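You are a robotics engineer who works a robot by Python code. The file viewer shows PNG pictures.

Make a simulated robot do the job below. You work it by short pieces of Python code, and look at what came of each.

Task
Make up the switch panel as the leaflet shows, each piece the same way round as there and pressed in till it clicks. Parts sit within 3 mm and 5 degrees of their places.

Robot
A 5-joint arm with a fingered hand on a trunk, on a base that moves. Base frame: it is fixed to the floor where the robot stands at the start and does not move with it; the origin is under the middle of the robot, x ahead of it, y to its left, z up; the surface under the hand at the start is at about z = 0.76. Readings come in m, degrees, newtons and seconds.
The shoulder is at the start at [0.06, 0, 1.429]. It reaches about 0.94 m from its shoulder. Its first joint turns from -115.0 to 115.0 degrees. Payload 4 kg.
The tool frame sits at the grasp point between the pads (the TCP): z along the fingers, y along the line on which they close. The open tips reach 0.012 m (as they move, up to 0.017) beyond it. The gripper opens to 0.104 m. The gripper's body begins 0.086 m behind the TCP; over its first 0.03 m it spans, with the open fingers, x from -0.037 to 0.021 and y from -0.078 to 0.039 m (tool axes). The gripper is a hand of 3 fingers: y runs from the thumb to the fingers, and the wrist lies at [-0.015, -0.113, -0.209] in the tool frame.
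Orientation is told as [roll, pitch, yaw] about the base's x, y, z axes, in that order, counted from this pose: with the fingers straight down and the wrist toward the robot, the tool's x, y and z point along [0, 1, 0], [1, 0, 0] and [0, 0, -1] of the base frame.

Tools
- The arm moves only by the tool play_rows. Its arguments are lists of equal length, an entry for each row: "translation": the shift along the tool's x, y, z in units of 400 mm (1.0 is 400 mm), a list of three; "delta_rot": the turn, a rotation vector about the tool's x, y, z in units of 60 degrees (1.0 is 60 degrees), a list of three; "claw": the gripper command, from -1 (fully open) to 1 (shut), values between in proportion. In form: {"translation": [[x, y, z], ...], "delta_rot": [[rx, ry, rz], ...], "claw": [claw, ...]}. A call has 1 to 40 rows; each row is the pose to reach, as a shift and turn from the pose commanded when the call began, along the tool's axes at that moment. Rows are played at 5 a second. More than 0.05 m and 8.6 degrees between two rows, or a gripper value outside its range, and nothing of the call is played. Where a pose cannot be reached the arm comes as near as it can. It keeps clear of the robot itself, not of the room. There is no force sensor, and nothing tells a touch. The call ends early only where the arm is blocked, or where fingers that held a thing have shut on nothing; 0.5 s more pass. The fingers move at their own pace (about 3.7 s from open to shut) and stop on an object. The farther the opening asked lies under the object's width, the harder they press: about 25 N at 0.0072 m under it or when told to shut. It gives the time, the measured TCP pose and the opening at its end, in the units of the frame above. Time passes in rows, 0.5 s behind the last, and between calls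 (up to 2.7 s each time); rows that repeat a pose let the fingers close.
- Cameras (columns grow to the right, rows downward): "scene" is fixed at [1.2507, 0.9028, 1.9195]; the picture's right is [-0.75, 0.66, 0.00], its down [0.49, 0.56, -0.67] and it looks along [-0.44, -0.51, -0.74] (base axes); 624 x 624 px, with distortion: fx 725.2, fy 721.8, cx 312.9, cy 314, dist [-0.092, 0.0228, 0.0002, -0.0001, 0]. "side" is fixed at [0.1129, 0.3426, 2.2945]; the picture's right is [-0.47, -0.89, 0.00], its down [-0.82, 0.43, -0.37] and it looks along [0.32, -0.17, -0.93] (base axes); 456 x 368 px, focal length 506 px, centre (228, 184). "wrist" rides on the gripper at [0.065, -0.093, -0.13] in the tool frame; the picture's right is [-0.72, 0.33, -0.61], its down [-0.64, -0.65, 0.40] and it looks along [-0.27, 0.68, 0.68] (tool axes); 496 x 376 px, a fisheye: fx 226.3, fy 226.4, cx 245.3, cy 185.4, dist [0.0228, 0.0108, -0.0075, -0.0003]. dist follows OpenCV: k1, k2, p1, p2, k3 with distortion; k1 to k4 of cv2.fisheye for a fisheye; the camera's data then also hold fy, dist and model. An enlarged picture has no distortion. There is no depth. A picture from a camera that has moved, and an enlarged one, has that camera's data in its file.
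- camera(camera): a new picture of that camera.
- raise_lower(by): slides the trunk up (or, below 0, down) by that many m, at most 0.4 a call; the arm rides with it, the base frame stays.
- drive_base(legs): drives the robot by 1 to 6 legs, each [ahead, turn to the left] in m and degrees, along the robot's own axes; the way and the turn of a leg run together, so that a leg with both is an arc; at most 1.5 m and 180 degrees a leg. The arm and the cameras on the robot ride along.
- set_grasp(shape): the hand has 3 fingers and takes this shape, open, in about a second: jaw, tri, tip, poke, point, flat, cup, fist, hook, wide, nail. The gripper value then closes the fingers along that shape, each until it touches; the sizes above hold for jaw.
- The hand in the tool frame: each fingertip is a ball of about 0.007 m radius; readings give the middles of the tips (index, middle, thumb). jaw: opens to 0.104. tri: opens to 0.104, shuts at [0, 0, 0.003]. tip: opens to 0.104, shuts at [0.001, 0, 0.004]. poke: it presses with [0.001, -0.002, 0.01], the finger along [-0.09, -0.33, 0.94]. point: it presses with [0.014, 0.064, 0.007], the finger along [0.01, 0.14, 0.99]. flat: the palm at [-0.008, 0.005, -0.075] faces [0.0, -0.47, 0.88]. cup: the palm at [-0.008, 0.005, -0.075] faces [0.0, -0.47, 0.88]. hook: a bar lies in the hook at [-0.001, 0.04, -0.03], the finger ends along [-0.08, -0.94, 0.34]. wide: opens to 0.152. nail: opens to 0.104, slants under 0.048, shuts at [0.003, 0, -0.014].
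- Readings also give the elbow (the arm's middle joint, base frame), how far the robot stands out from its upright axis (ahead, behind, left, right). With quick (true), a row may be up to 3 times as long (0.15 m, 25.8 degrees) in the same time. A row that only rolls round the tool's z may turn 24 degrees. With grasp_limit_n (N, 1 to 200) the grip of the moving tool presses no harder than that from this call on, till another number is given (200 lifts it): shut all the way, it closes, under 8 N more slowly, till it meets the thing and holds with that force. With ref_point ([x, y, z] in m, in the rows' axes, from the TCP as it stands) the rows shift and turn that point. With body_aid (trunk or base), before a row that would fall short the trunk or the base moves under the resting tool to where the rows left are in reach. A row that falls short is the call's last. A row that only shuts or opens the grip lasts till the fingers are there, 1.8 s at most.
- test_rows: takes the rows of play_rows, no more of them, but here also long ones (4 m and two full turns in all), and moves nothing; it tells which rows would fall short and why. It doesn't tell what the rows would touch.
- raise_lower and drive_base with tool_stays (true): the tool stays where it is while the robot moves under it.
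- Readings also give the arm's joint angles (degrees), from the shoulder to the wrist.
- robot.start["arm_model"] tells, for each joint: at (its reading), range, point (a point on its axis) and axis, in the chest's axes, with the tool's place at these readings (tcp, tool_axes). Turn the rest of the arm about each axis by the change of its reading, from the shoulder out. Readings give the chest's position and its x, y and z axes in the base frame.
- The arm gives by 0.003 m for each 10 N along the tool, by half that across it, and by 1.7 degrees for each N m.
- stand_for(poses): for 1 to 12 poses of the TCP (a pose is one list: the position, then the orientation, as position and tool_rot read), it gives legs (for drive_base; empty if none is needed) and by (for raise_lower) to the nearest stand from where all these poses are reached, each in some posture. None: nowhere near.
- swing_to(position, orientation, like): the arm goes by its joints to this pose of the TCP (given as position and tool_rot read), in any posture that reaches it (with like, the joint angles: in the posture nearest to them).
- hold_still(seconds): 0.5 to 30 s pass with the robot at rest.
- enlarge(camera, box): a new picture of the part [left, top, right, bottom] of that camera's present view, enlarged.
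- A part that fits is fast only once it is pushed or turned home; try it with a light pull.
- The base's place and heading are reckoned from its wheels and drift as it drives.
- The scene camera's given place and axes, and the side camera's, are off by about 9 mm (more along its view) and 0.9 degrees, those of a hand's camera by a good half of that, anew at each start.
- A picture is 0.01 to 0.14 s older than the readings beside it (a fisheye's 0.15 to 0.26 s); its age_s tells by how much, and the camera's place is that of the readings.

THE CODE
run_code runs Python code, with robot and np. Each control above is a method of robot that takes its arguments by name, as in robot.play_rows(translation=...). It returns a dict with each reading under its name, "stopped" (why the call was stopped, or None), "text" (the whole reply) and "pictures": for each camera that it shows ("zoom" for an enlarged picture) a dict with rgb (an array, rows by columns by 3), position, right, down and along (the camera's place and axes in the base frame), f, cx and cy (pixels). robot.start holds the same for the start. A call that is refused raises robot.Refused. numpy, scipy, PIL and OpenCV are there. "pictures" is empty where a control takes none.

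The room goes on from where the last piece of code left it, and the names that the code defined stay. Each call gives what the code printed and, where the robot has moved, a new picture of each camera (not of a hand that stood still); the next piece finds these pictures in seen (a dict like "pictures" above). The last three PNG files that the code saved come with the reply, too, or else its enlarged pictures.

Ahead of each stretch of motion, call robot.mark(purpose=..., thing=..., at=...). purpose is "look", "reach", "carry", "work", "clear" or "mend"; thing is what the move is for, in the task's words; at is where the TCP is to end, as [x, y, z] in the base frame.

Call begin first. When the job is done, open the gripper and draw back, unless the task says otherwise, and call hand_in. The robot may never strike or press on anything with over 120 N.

Request:
begin()

```text
The code runs in /workdir/runs/start0.
time_s: 0.0
position: [0.3439, 0.0259, 0.9547]
tool_rot: [3.0, -28.4, -0.7]
gripper_width: 0.1037
shape: jaw
fingertips: [[0.0057, 0.0576, 0.0027], [-0.0106, 0.0594, 0.0042], [0.0002, -0.0588, 0.0023]]
joint angles: [-1.8, 98.4, 0.0, 131.3, 0.0, -115.2, 2.8]
elbow: [0.3884, 0.0116, 1.3395]
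trunk travel left (down, up): [-0.942, 0.048]
robot x, y, heading: [0.0027, -0.0007, 0.0]
stands out: [0.462, 0.286, 0.326, 0.326]
chest position: [0.0, 0.0008, 1.4284]
chest axes: [[1.0, 0.0, 0.0], [0.0, 1.0, -0.0001], [0.0, 0.0001, 1.0]]
at 0 s; pictures: scene, wrist, side
```

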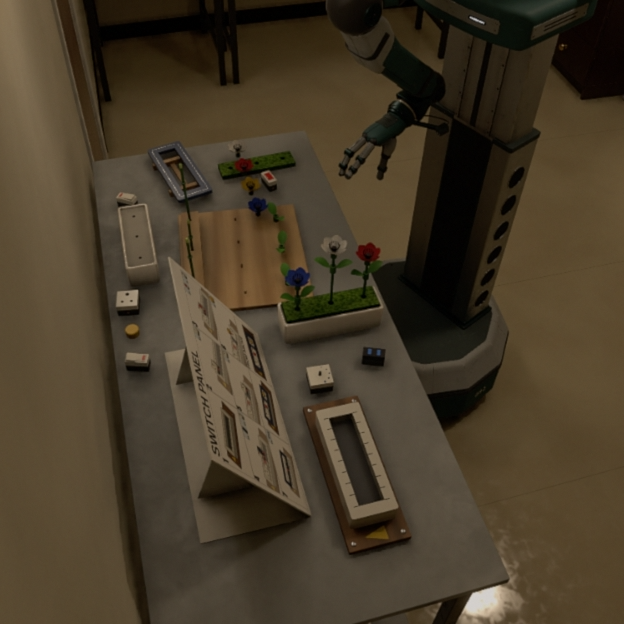

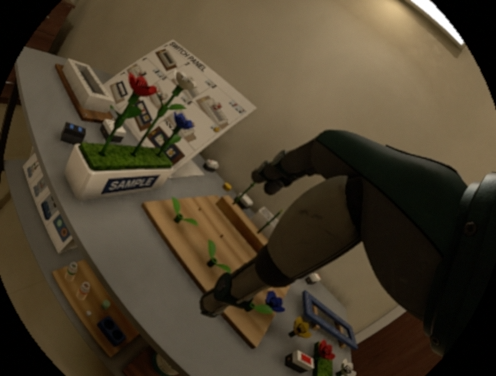

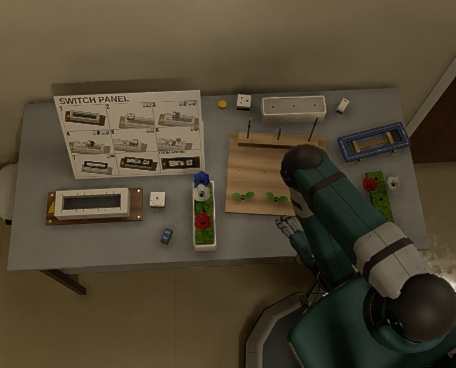

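```python
from PIL import Image
import json
def save(p,name,scale=1):
    im=Image.fromarray(np.asarray(p['rgb']).astype('uint8'))
    if scale!=1: im=im.resize((int(im.width*scale),int(im.height*scale)),Image.LANCZOS)
    im.save(name)
print({k:v for k,v in robot.start.items() if k!='pictures'})
r=robot.enlarge(camera='side',box=[50,85,210,185])
z=r['pictures']['zoom']; print({k:(v if k!='rgb' else v.shape) for k,v in z.items()}); print(r['text'])
```

```text
{'stopped': None, 'text': 'time_s: 0.0\nposition: [0.3439, 0.0259, 0.9547]\ntool_rot: [3.0, -28.4, -0.7]\ngripper_width: 0.1037\nshape: jaw\nfingertips: [[0.0057, 0.0576, 0.0027], [-0.0106, 0.0594, 0.0042], [0.0002, -0.0588, 0.0023]]\njoint angles: [-1.8, 98.4, 0.0, 131.3, 0.0, -115.2, 2.8]\nelbow: [0.3884, 0.0116, 1.3395]\ntrunk travel left (down, up): [-0.942, 0.048]\nrobot x, y, heading: [0.0027, -0.0007, 0.0]\nstands out: [0.462, 0.286, 0.326, 0.326]\nchest position: [0.0, 0.0008, 1.4284]\nchest axes: [[1.0, 0.0, 0.0], [0.0, 1.0, -0.0001], [0.0, 0.0001, 1.0]]', 'time_s': 0.0, 'position': [0.3439, 0.0259, 0.9547], 'tool_rot': [3.0, -28.4, -0.7], 'gripper_width': 0.1037, 'shape': 'jaw', 'fingertips': [[0.0057, 0.0576, 0.0027], [-0.0106, 0.0594, 0.0042], [0.0002, -0.0588, 0.0023]], 'joint angles': [-1.8, 98.4, 0.0, 131.3, 0.0, -115.2, 2.8], 'elbow': [0.3884, 0.0116, 1.3395], 'trunk travel left (down, up)': [-0.942, 0.048], 'robot x, y, heading': [0.0027, -0.0007, 0.0], 'stands out': [0.462, 0.286, 0.326, 0.326], 'chest position': [0.0, 0.0008, 1.4284], 'chest axes': [[1.0, 0.0, 0.0], [0.0, 1.0, -0.0001], [0.0, 0.0001, 1.0]], 'arm_model': {'at': [-1.83, 98.39, 0.0, 131.28, 0.0, -115.17, 2.79], 'range': [[-112.0, 112.0], [-18.0, 155.0], [0.0, 0.0], [2.0, 147.0], [0.0, 0.0], [-115.0, 115.0], [-172.0, 172.0]], 'point':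 [[0.06, -0.0001, -0.0999], [0.06, -0.0001, 0.0001], [0.1606, 0.0031, -0.0148], [0.3901, 0.0105, -0.0864], [0.3278, 0.0085, -0.1884], [0.144, 0.0026, -0.3444], [0.2077, 0.0046, -0.3735]], 'axis': [[0.0, 0.0001, -1.0], [-0.032, 0.9995, 0.0001], [0.0, 0.0, 0.0], [-0.032, 0.9995, 0.0001], [0.0, 0.0, 0.0], [-0.032, 0.9995, 0.0001], [0.9095, 0.0291, -0.4147]], 'slides': [False, False, False, False, False, False, False], 'tcp': [0.3433, 0.0258, -0.4735], 'tool_axes': [[-0.0118, 0.9989, 0.0443], [0.8792, -0.0107, 0.4762], [0.4762, 0.0446, -0.8782]]}}
{'position': array([0.1129, 0.3426, 2.2945]), 'right': array([-0.4656, -0.885 ,  0.    ]), 'down': array([-0.8232,  0.4331, -0.3671]), 'along': array([ 0.3248, -0.1709, -0.9302]), 'f': 1440.8, 'cx': 507.3, 'cy': 323.6, 'age_s': 0.108, 'rgb': (368, 456, 3)}
2.85 times; it has an f, cx and cy of its own
at 0 s; pictures: 002_zoom.png
```

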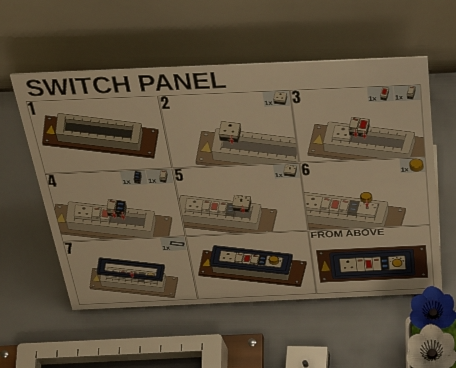

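```python
def zoom(cam,box,name=None,scale=2):
    r=robot.enlarge(camera=cam,box=box); z=r['pictures']['zoom']
    if name: save(z,name,scale)
    return z
z1=zoom('side',[56,95,132,156],'a.png')
z2=zoom('side',[128,92,204,153],'b.png')
z3=zoom('side',[128,125,204,186],'c.png')
```

```text
at 0 s; pictures: a.png, b.png, c.png
```

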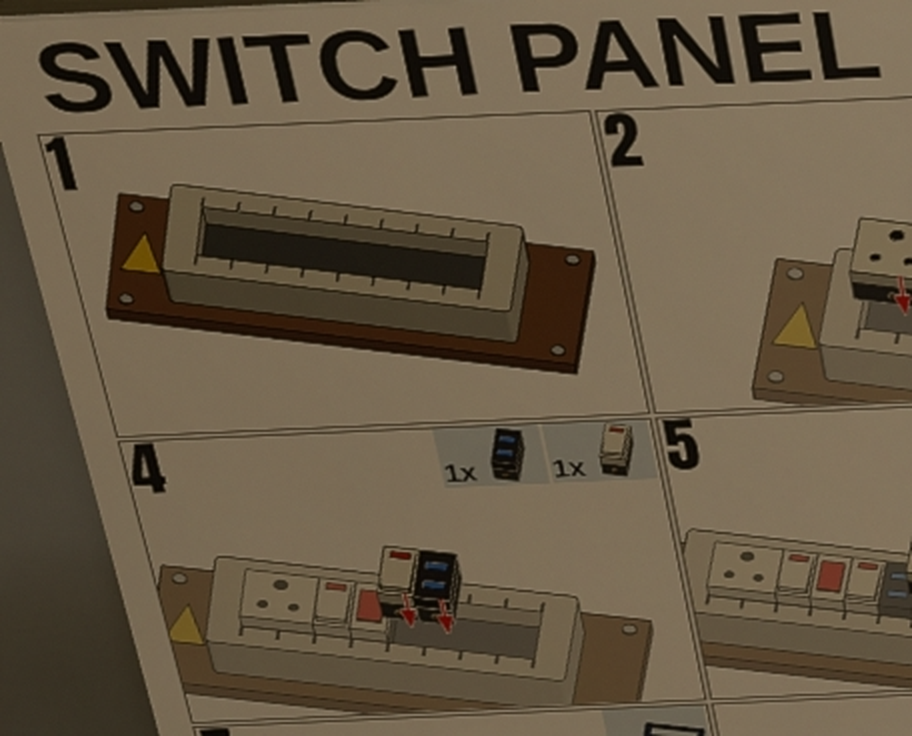

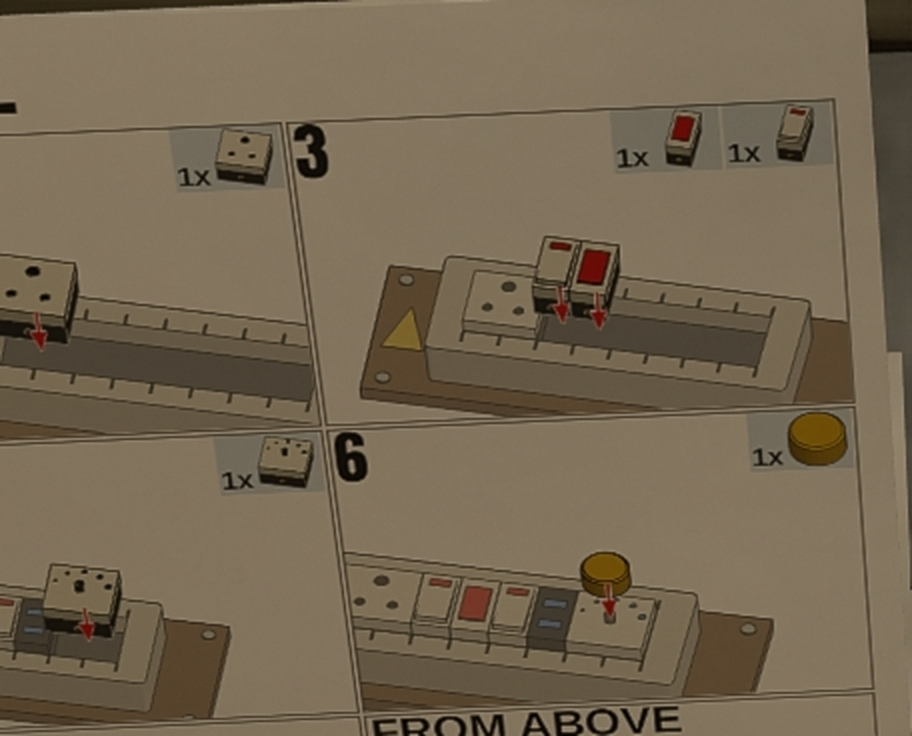

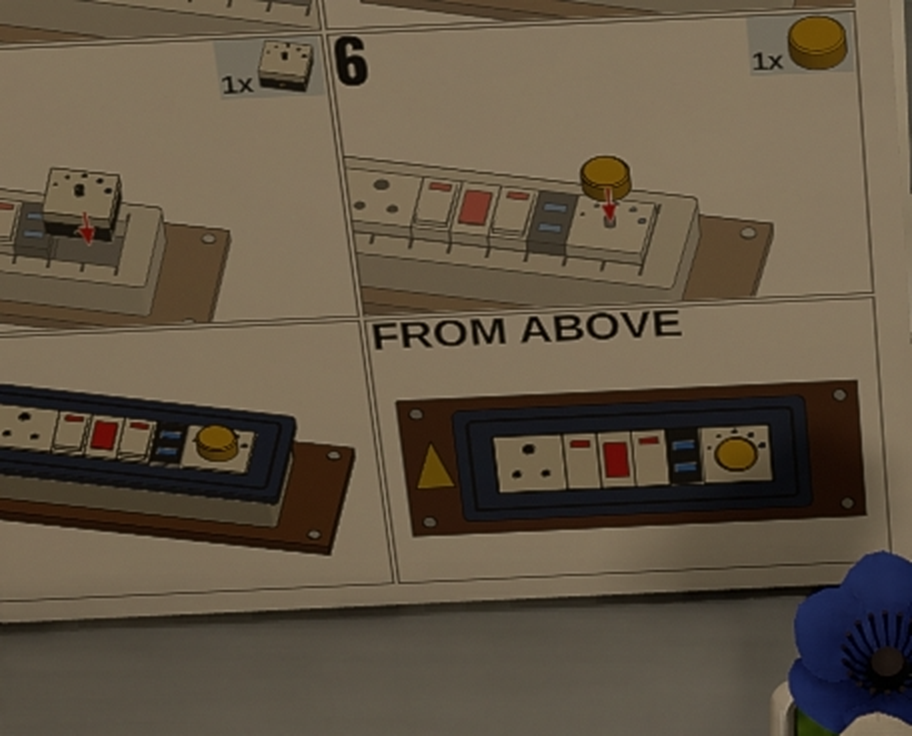

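```python
z1=zoom('side',[64,125,140,186],'a.png')
z2=zoom('side',[40,160,116,240],'b.png')
z3=zoom('side',[105,180,181,250],'c.png')
```

```text
at 0 s; pictures: a.png, b.png, c.png
```

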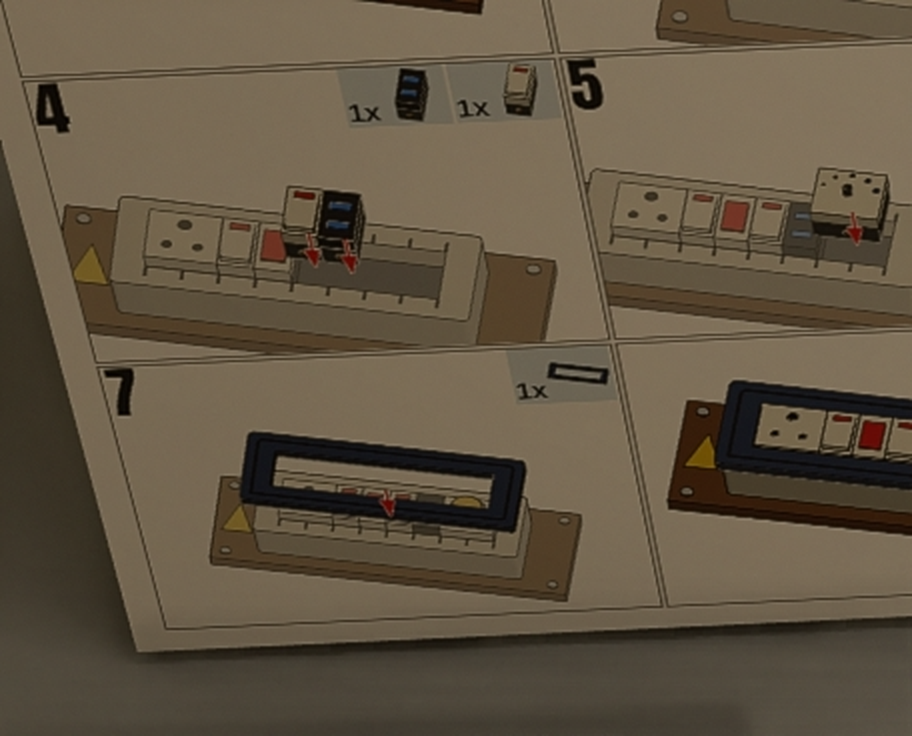

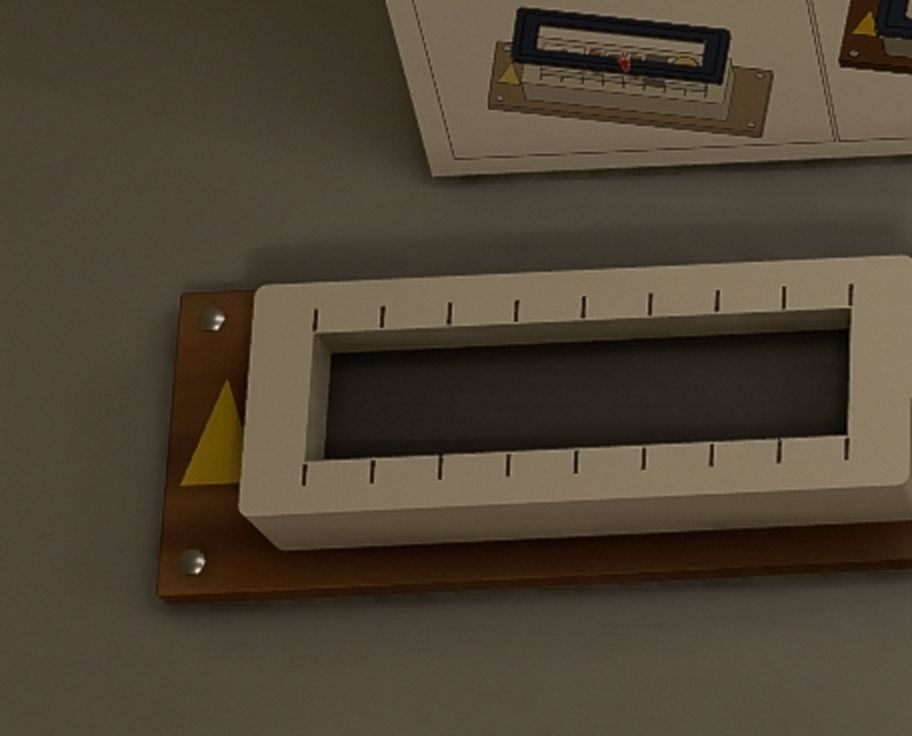

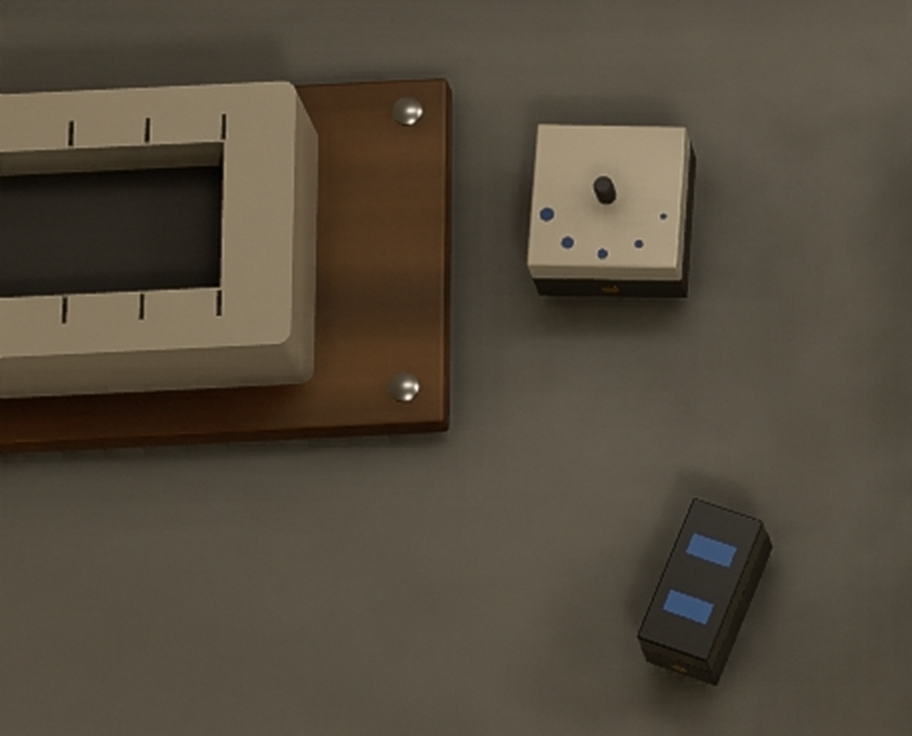

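```python
z1=zoom('side',[200,75,276,135],'a.png')
z2=zoom('side',[325,90,415,170],'b.png')
z3=zoom('side',[335,155,425,235],'c.png')
```

```text
at 0 s; pictures: a.png, b.png, c.png
```

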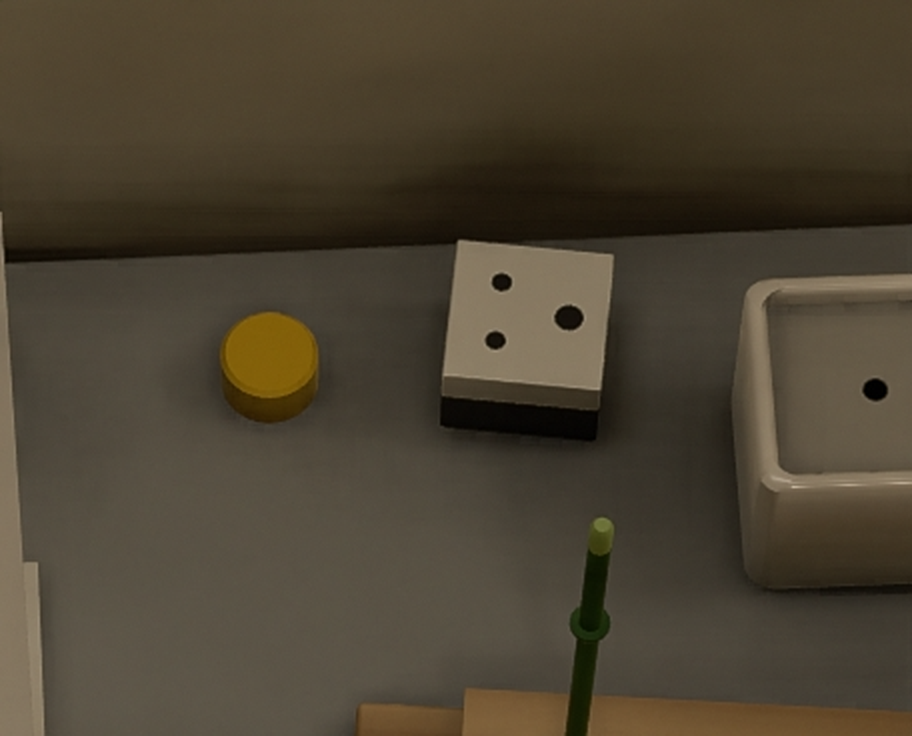

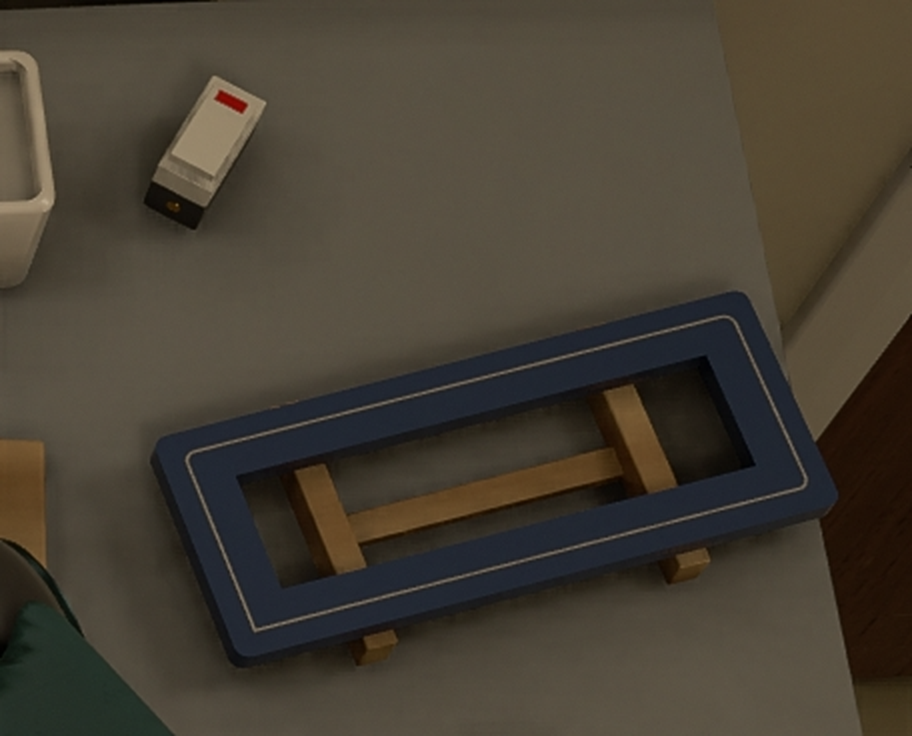

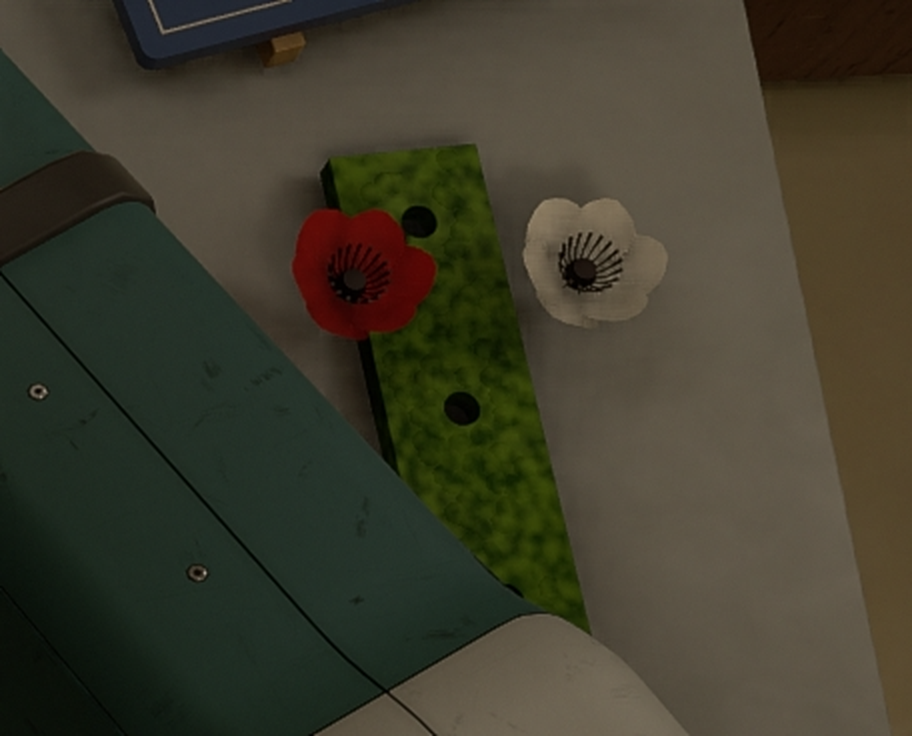

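```python
z1=zoom('scene',[90,280,194,384],'a.png',1.5)
z2=zoom('scene',[110,125,220,235],'b.png',1.5)
z3=zoom('scene',[205,130,309,234],'c.png',1.5)
```

```text
at 0 s; pictures: a.png, b.png, c.png
```

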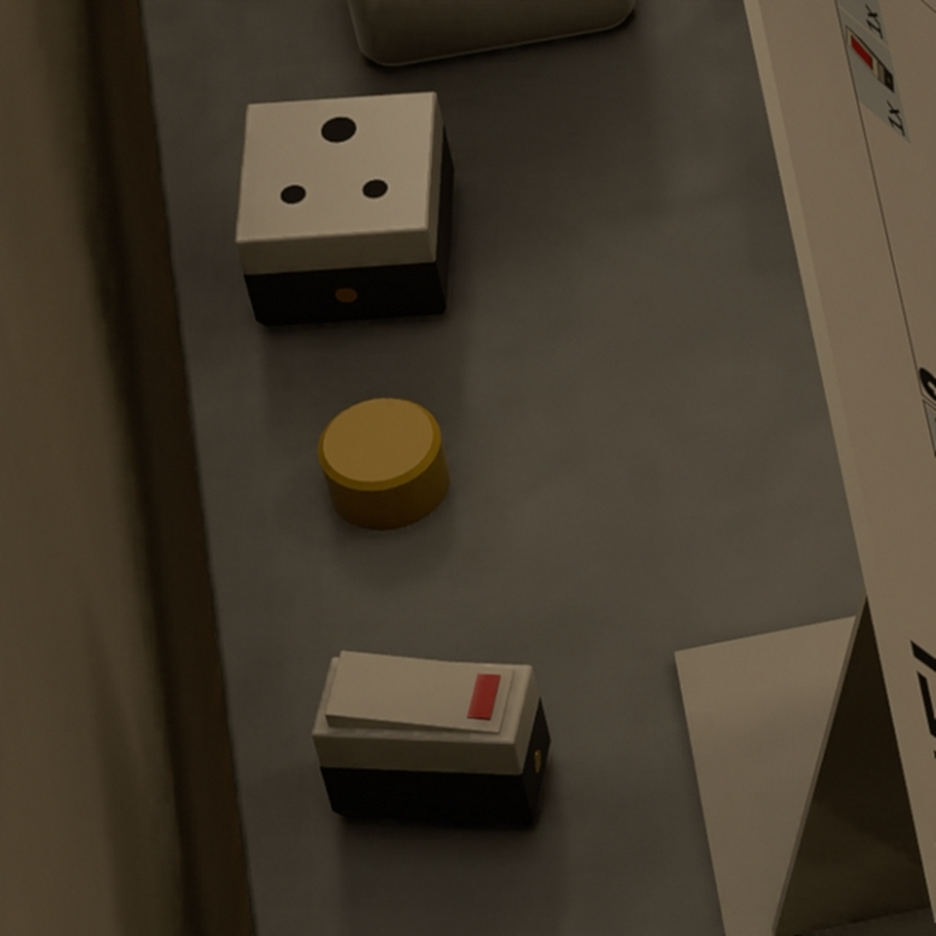

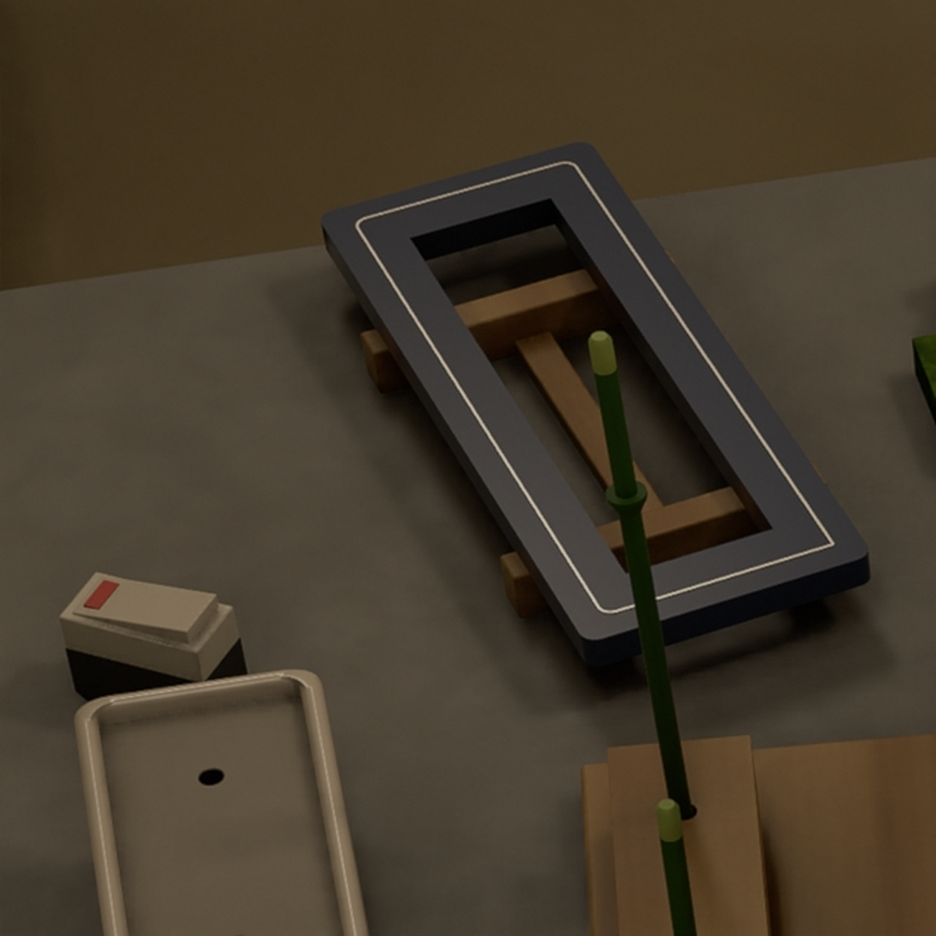

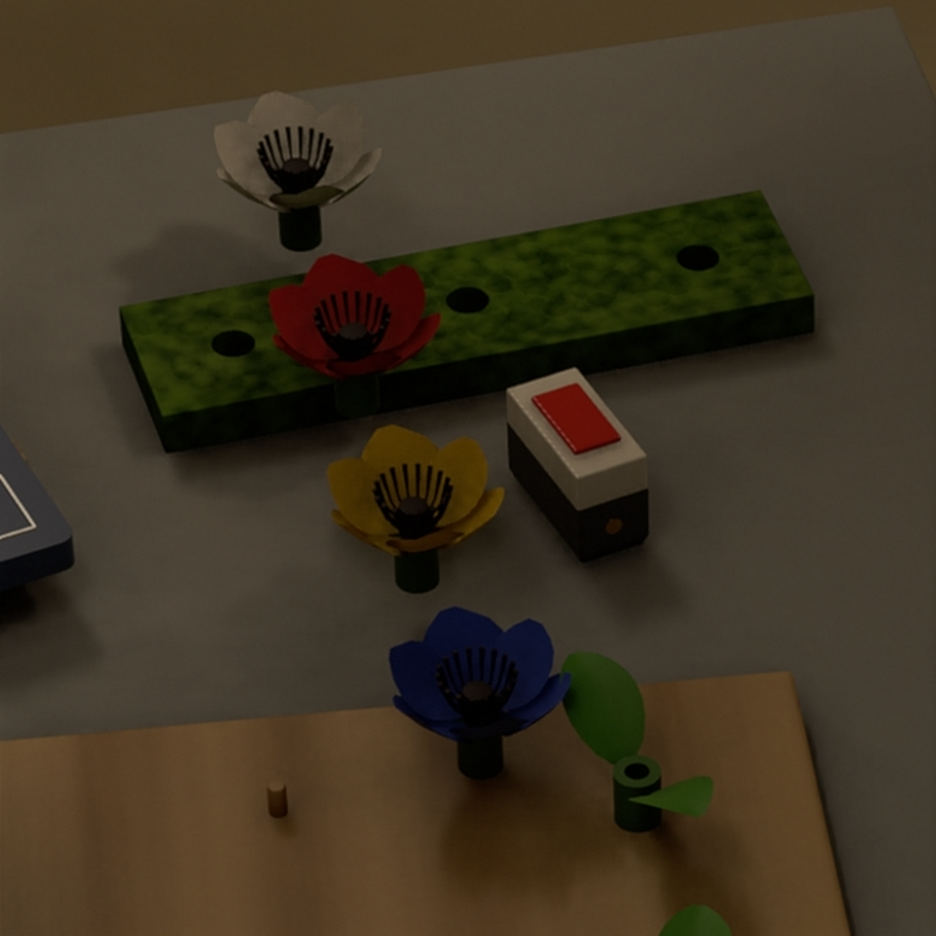

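```python
z1=zoom('scene',[292,320,396,424],'a.png',1.5)
z2=zoom('scene',[270,385,440,555],'b.png',1.5)
z3=zoom('scene',[80,110,400,430],'c.png',1.5)
```

```text
at 0 s; pictures: a.png, b.png, c.png
```

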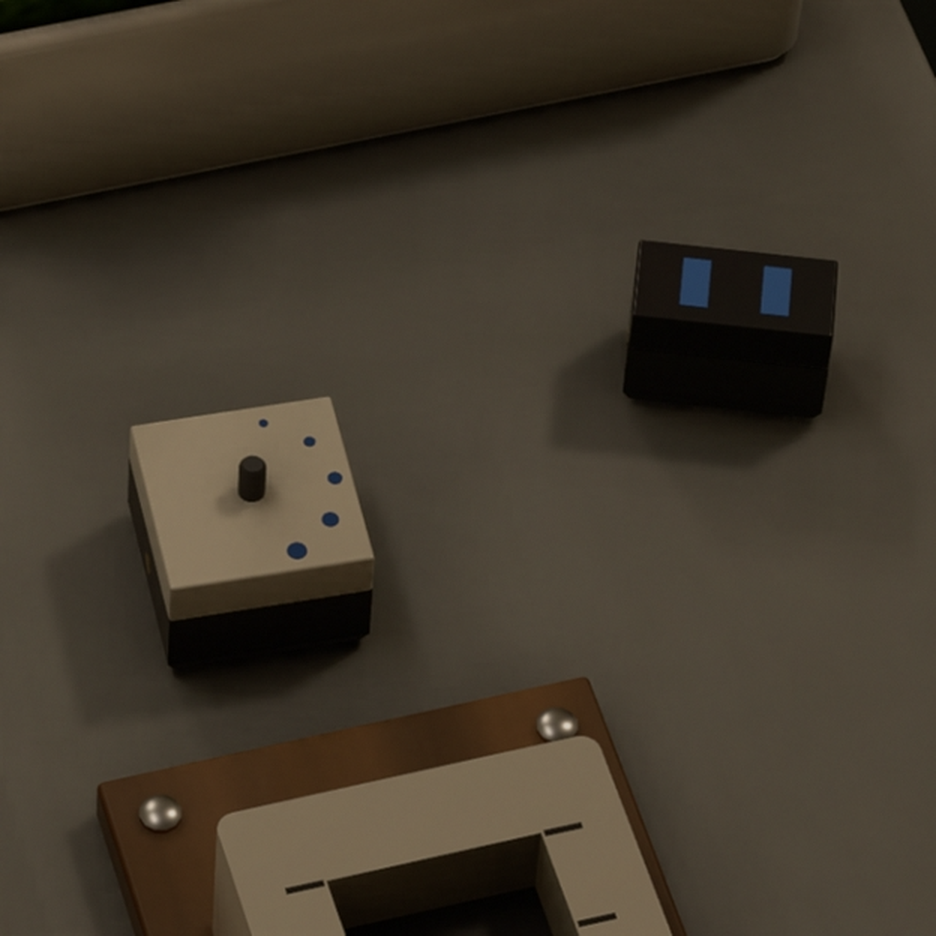

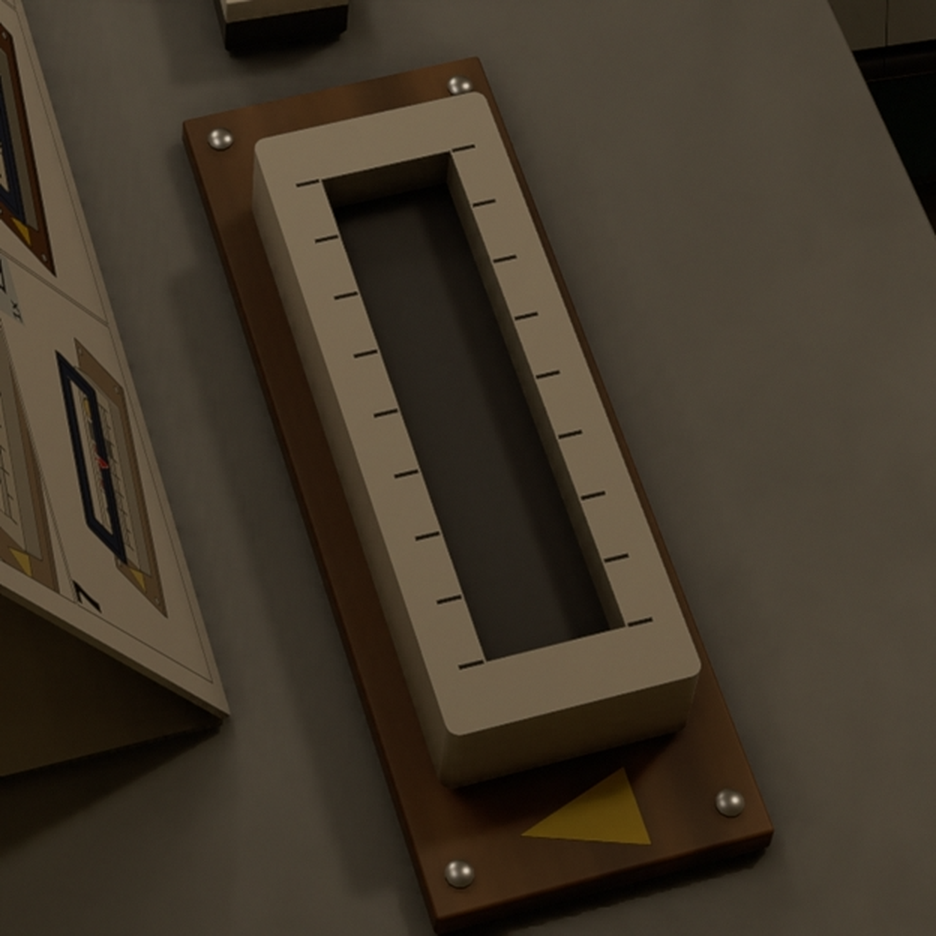

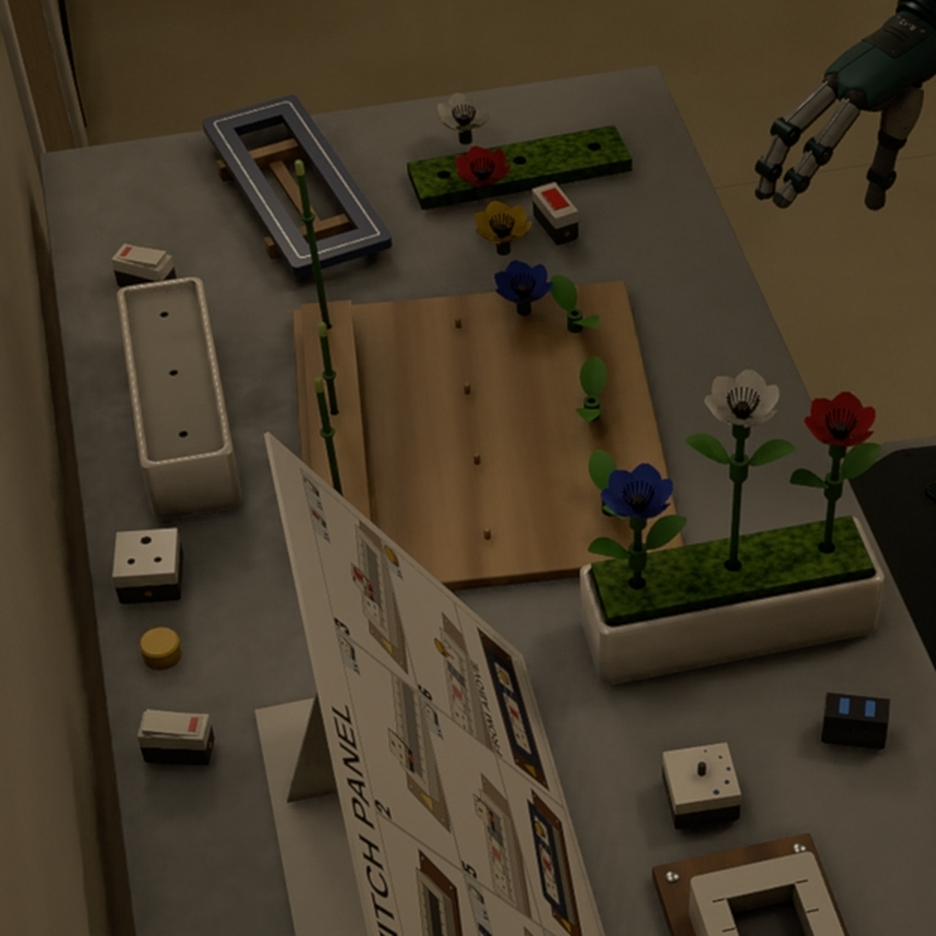

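```python
import cv2
from scipy.spatial.transform import Rotation as Rot
from scipy.optimize import least_squares
np.set_printoptions(precision=4,suppress=True,linewidth=150)
Z={}
def zoom(cam,box,name=None,scale=None,key=None):
    r=robot.enlarge(camera=cam,box=[float(b) for b in box]); z=dict(r['pictures']['zoom'])
    z['cam']=cam; z['scale']=scale or (1.5 if cam=='scene' else 2)
    if name: save(z,name,z['scale'])
    if key: Z[key]=z
    return z
for k,(c,b) in dict(s1=('side',[40,160,116,240]),s2=('side',[105,180,181,250]),s3=('side',[200,75,276,135]),s4=('side',[325,90,415,170]),s5=('side',[335,155,425,235]),
   c1=('scene',[90,280,194,384]),c2=('scene',[110,125,220,235]),c3=('scene',[205,130,309,234]),c4=('scene',[292,320,396,424]),c5=('scene',[270,385,440,555]),c6=('scene',[80,110,400,430])).items():
    z=zoom(c,b,key=k); print(k,z['f'],z['cx'],z['cy'],z['along'],z['right'])
def ray0(z,uv):
    s=z.get('scale',1); u=uv[0]/s; v=uv[1]/s
    d=np.array(z['along'])+np.array(z['right'])*(u-z['cx'])/z['f']+np.array(z['down'])*(v-z['cy'])/z['f']
    return np.array(z['position']),d/np.linalg.norm(d)
def tri(rays):
    A=np.zeros((3,3));b=np.zeros(3)
    for o,d in rays:
        M=np.eye(3)-np.outer(d,d);A+=M;b+=M@o
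    p=np.linalg.solve(A,b)
    return p,[np.linalg.norm(np.cross(p-o,d)) for o,d in rays]
corr={
'screwFL':(('s1',(212,320)),('c5',(459,874))),
'screwNL':(('s1',(192,562)),('c5',(730,803))),
'screwFR':(('s2',(407,111)),('c4',(160,813))),
'screwNR':(('s2',(404,387)),('c4',(557,724))),
'slotFL':(('s1',(314,335)),('c5',(486,661))),
'slotNL':(('s1',(305,461)),('c5',(625,626))),
'slotFR':(('s2',(223,142)),('c4',(328,882))),
'slotNR':(('s2',(220,286)),('c4',(541,833))),
'dimbig':(('s2',(547,214)),('c4',(297,550))),
'dimsmall':(('s2',(663,216)),('c4',(263,423))),
'usb1':(('s2',(711,550)),('c4',(696,282))),
'usb2':(('s2',(688,607)),('c4',(776,291))),
'sockE':(('s3',(569,317)),('c1',(339,129))),
'sock1':(('s3',(502,282)),('c1',(293,194))),
'sock2':(('s3',(495,340)),('c1',(375,189))),
'knob':(('s3',(269,353)),('c1',(379,440))),
'swBred':(('s4',(231,101)),('c2',(101,594))),
'frFL':(('s4',(237,476)),('c2',(628,571))),
'frNL':(('s4',(283,588)),('c2',(773,529))),
'frFR':(('s4',(707,356)),('c2',(411,238))),
'frNR':(('s4',(756,465)),('c2',(552,198))),
'hole1':(('s5',(419,221)),('c3',(233,343))),
'hole2':(('s5',(462,408)),('c3',(467,300))),
}
for k,v in corr.items():
    p,e=tri([ray0(Z[a],uv) for a,uv in v]); print(k,p,np.round(e[0]*2,4))
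zoom('side',[255,195,331,256],'a.png',key='s6'); zoom('scene',[320,100,424,204],'b.png',key='c7')
print({k:(v if k!='rgb' else v.shape) for k,v in robot.start['pictures']['wrist'].items()})
```

```text
s1 2325.5 918.0 110.4 [ 0.3248 -0.1709 -0.9302] [-0.4656 -0.885   0.    ]
s2 2657.7 674.9 21.0 [ 0.3248 -0.1709 -0.9302] [-0.4656 -0.885   0.    ]
s3 3033.2 168.0 658.0 [ 0.3248 -0.1709 -0.9302] [-0.4656 -0.885   0.    ]
s4 2325.5 -425.2 432.4 [ 0.3248 -0.1709 -0.9302] [-0.4656 -0.885   0.    ]
s5 2325.5 -471.2 133.4 [ 0.3248 -0.1709 -0.9302] [-0.4656 -0.885   0.    ]
c1 4276.4 1326.9 204.4 [-0.4429 -0.507  -0.7395] [-0.7531  0.6579  0.    ]
c2 4006.7 1137.5 1063.6 [-0.4429 -0.507  -0.7395] [-0.7531  0.6579  0.    ]
c3 4273.0 643.9 1098.3 [-0.4429 -0.507  -0.7395] [-0.7531  0.6579  0.    ]
c4 4317.4 126.1 -36.0 [-0.4429 -0.507  -0.7395] [-0.7531  0.6579  0.    ]
c5 2602.9 158.5 -256.3 [-0.4429 -0.507  -0.7395] [-0.7531  0.6579  0.    ]
c6 1386.6 454.3 398.5 [-0.4429 -0.507  -0.7395] [-0.7531  0.6579  0.    ]
screwFL [0.8637 0.5706 0.8031] 0.0146
screwNL [0.7857 0.6075 0.801 ] 0.0141
screwFR [0.7469 0.3247 0.8079] 0.0111
screwNR [0.6686 0.361  0.8057] 0.0106
slotFL [0.8244 0.5375 0.8391] 0.013
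slotNL [0.7844 0.5563 0.8381] 0.0126
slotFR [0.7482 0.3768 0.8422] 0.0103
slotNR [0.7079 0.3953 0.8413] 0.0098
dimbig [0.69   0.3023 0.8262] 0.0097
dimsmall [0.6733 0.2726 0.8268] 0.0095
usb1 [0.5752 0.3037 0.8245] 0.0085
usb2 [0.5633 0.3166 0.8237] 0.0087
sockE [ 0.8564 -0.1238  0.8423] 0.0122
sock1 [ 0.8751 -0.113   0.8419] 0.0125
sock2 [ 0.8599 -0.1026  0.8414] 0.0122
knob [ 0.8943 -0.0503  0.8244] 0.0126
swBred [ 0.7006 -0.4056  0.8536] 0.0138
frFL [ 0.5762 -0.3308  0.8429] 0.0112
frNL [ 0.5327 -0.3219  0.8413] 0.0103
frFR [ 0.538  -0.4998  0.8488] 0.0133
frNR [ 0.4944 -0.4897  0.849 ] 0.012
hole1 [ 0.4264 -0.3478  0.831 ] 0.0097
hole2 [ 0.3632 -0.3227  0.8296] 0.0085
{'position': array([0.1996, 0.0868, 1.0275]), 'right': array([ 0.0043, -0.7483,  0.6634]), 'down': array([-0.3731, -0.6167, -0.6932]), 'along': array([ 0.9278, -0.2445, -0.2819]), 'f': 226.3, 'cx': 245.3, 'cy': 185.4, 'fy': 226.4, 'dist': array([ 0.0228,  0.0108, -0.0075, -0.0003]), 'model': 'fisheye', 'age_s': 0.235, 'rgb': (376, 496, 3)}
at 0 s; pictures: a.png, b.png
```

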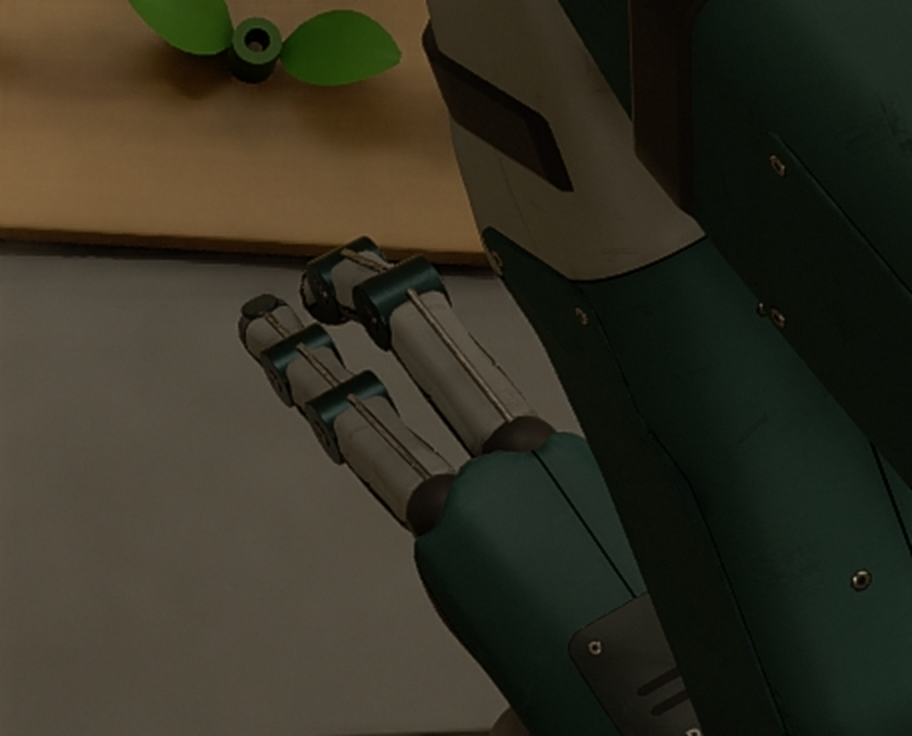

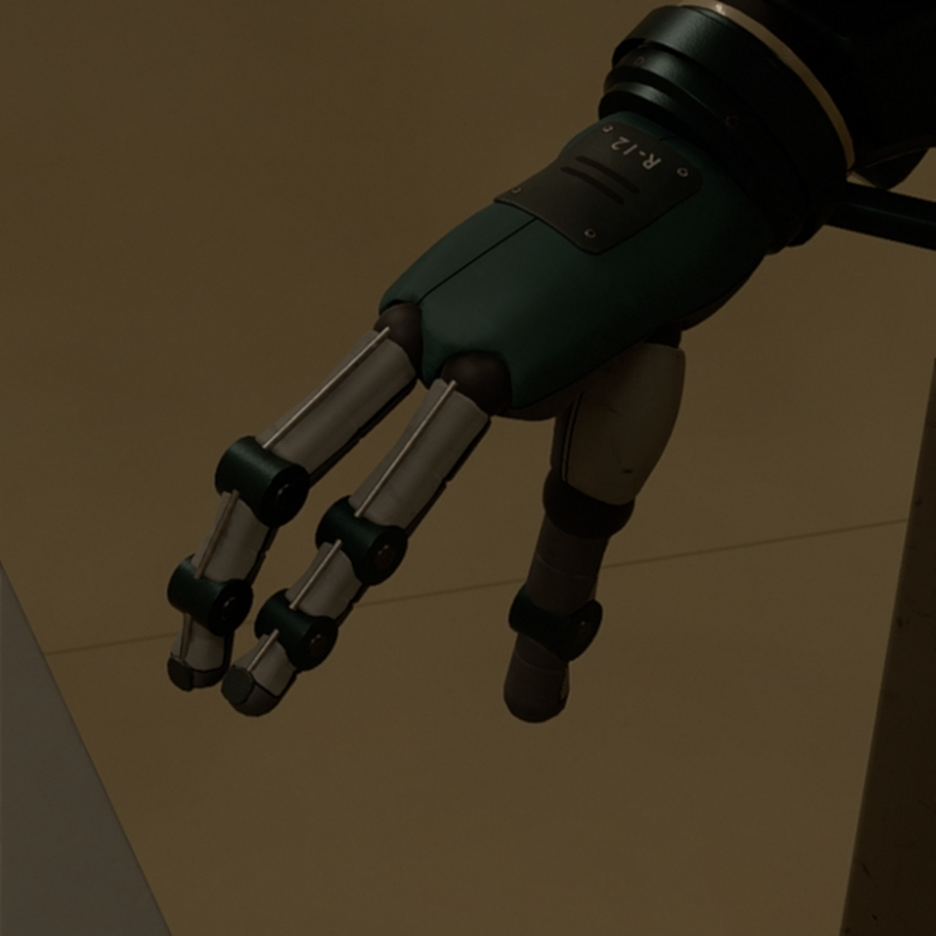

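```python
def save(p,name,scale=1,gain=None):
    a=np.asarray(p['rgb']).astype(float)
    g=gain or min(3.0,235/max(np.percentile(a,99.5),1))
    a=255*np.clip(a*g/255,0,1)**0.8
    im=Image.fromarray(a.astype('uint8'))
    if scale!=1: im=im.resize((int(im.width*scale),int(im.height*scale)),Image.LANCZOS)
    if name: im.save(name)
    return im
z=zoom('wrist',[50,50,150,150],'a.png',key='w1'); print({k:(v if k!='rgb' else v.shape) for k,v in z.items()})
zoom('wrist',[260,270,365,375],'b.png',key='w2')
zoom('wrist',[135,150,265,270],'c.png',key='w3')
```

```text
{'position': array([0.1996, 0.0868, 1.0275]), 'right': array([ 0.0043, -0.7483,  0.6634]), 'down': array([-0.3731, -0.6167, -0.6932]), 'along': array([ 0.9278, -0.2445, -0.2819]), 'f': 553.0, 'cx': 744.5, 'cy': 552.0, 'age_s': 0.235, 'rgb': (496, 496, 3), 'cam': 'wrist', 'scale': 2}
at 0 s; pictures: a.png, b.png, c.png
```

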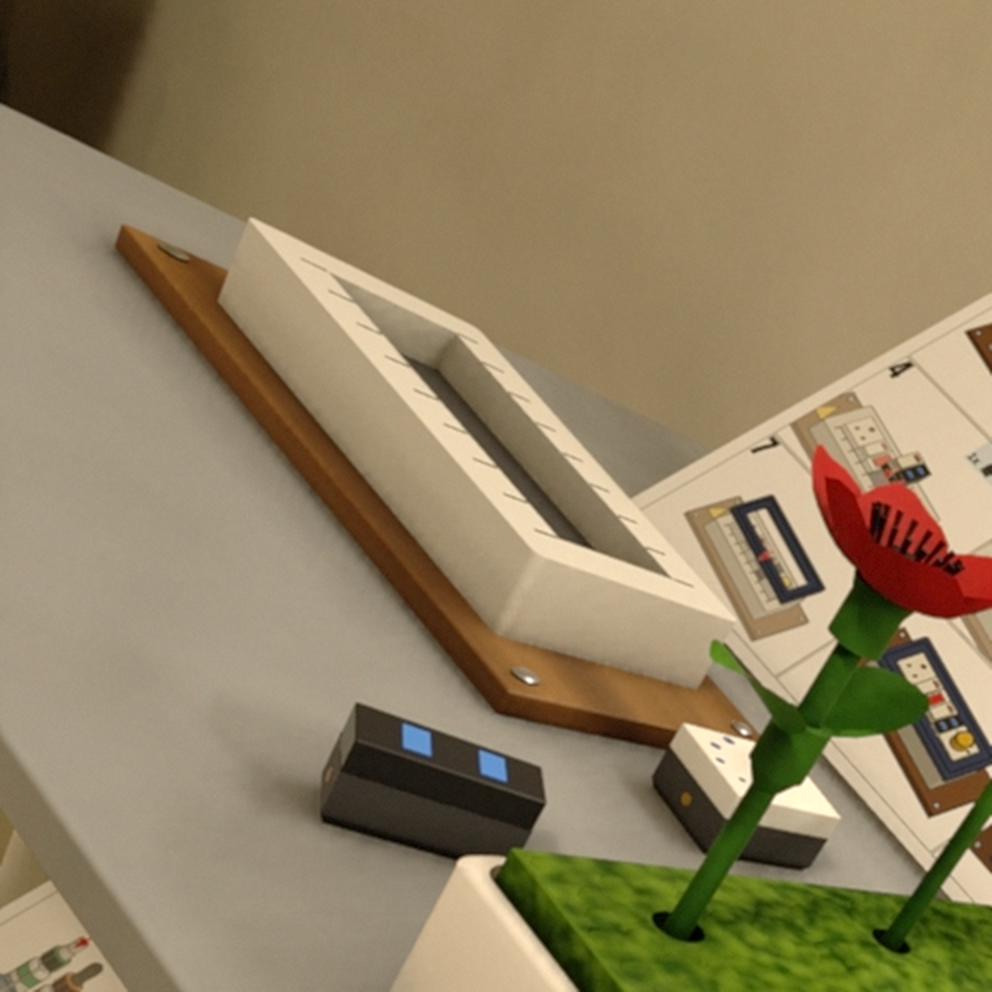

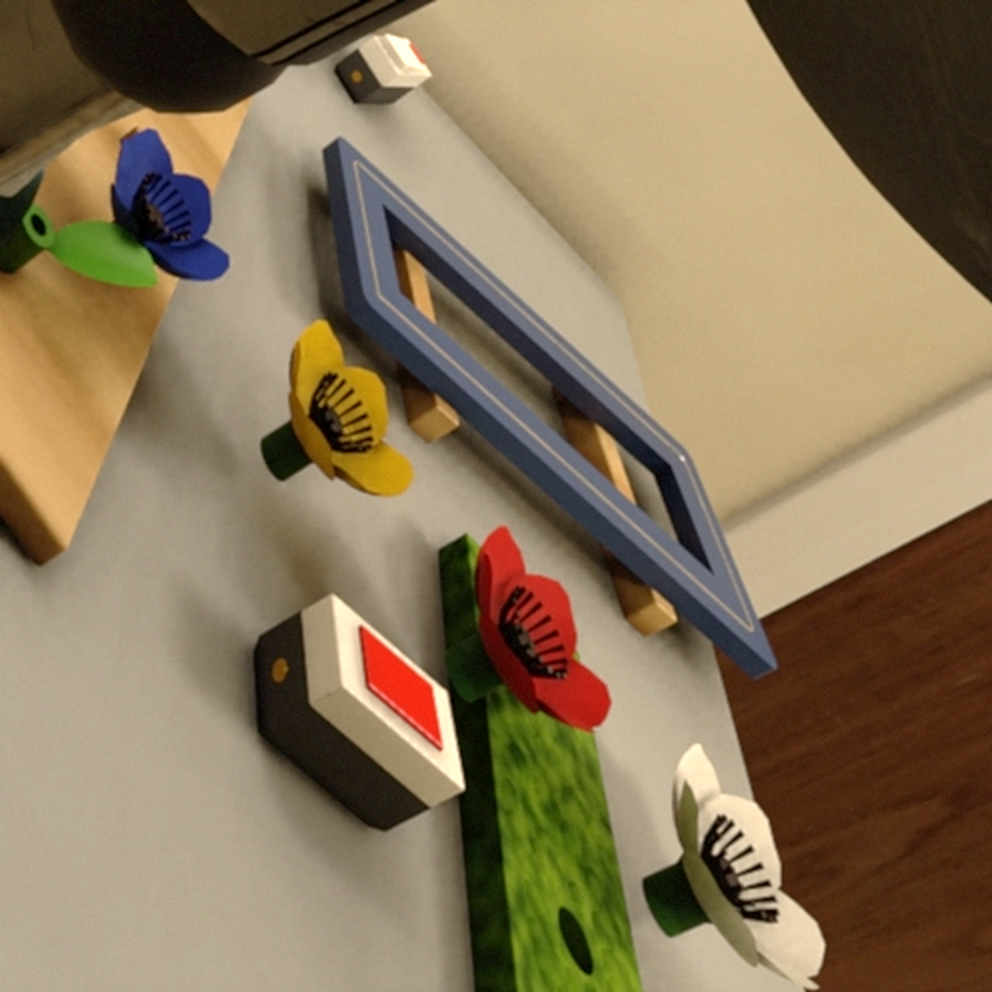

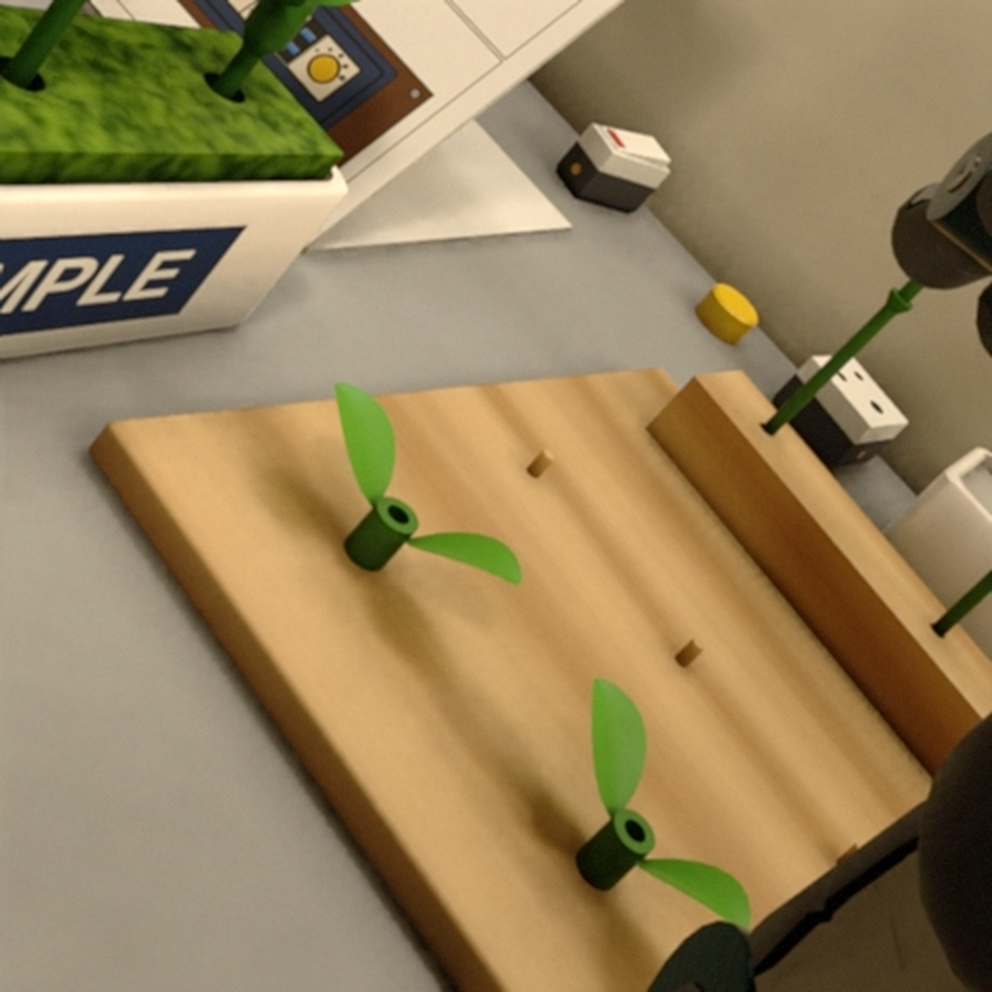

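```python
zoom('side',[0,0,456,368],'a.png',key='sall',scale=2.5)
zoom('scene',[0,0,624,624],'b.png',key='call',scale=1.8)
zoom('side',[185,105,325,255],'c.png',key='s7')
```

```text
at 0 s; pictures: a.png, b.png, c.png
```

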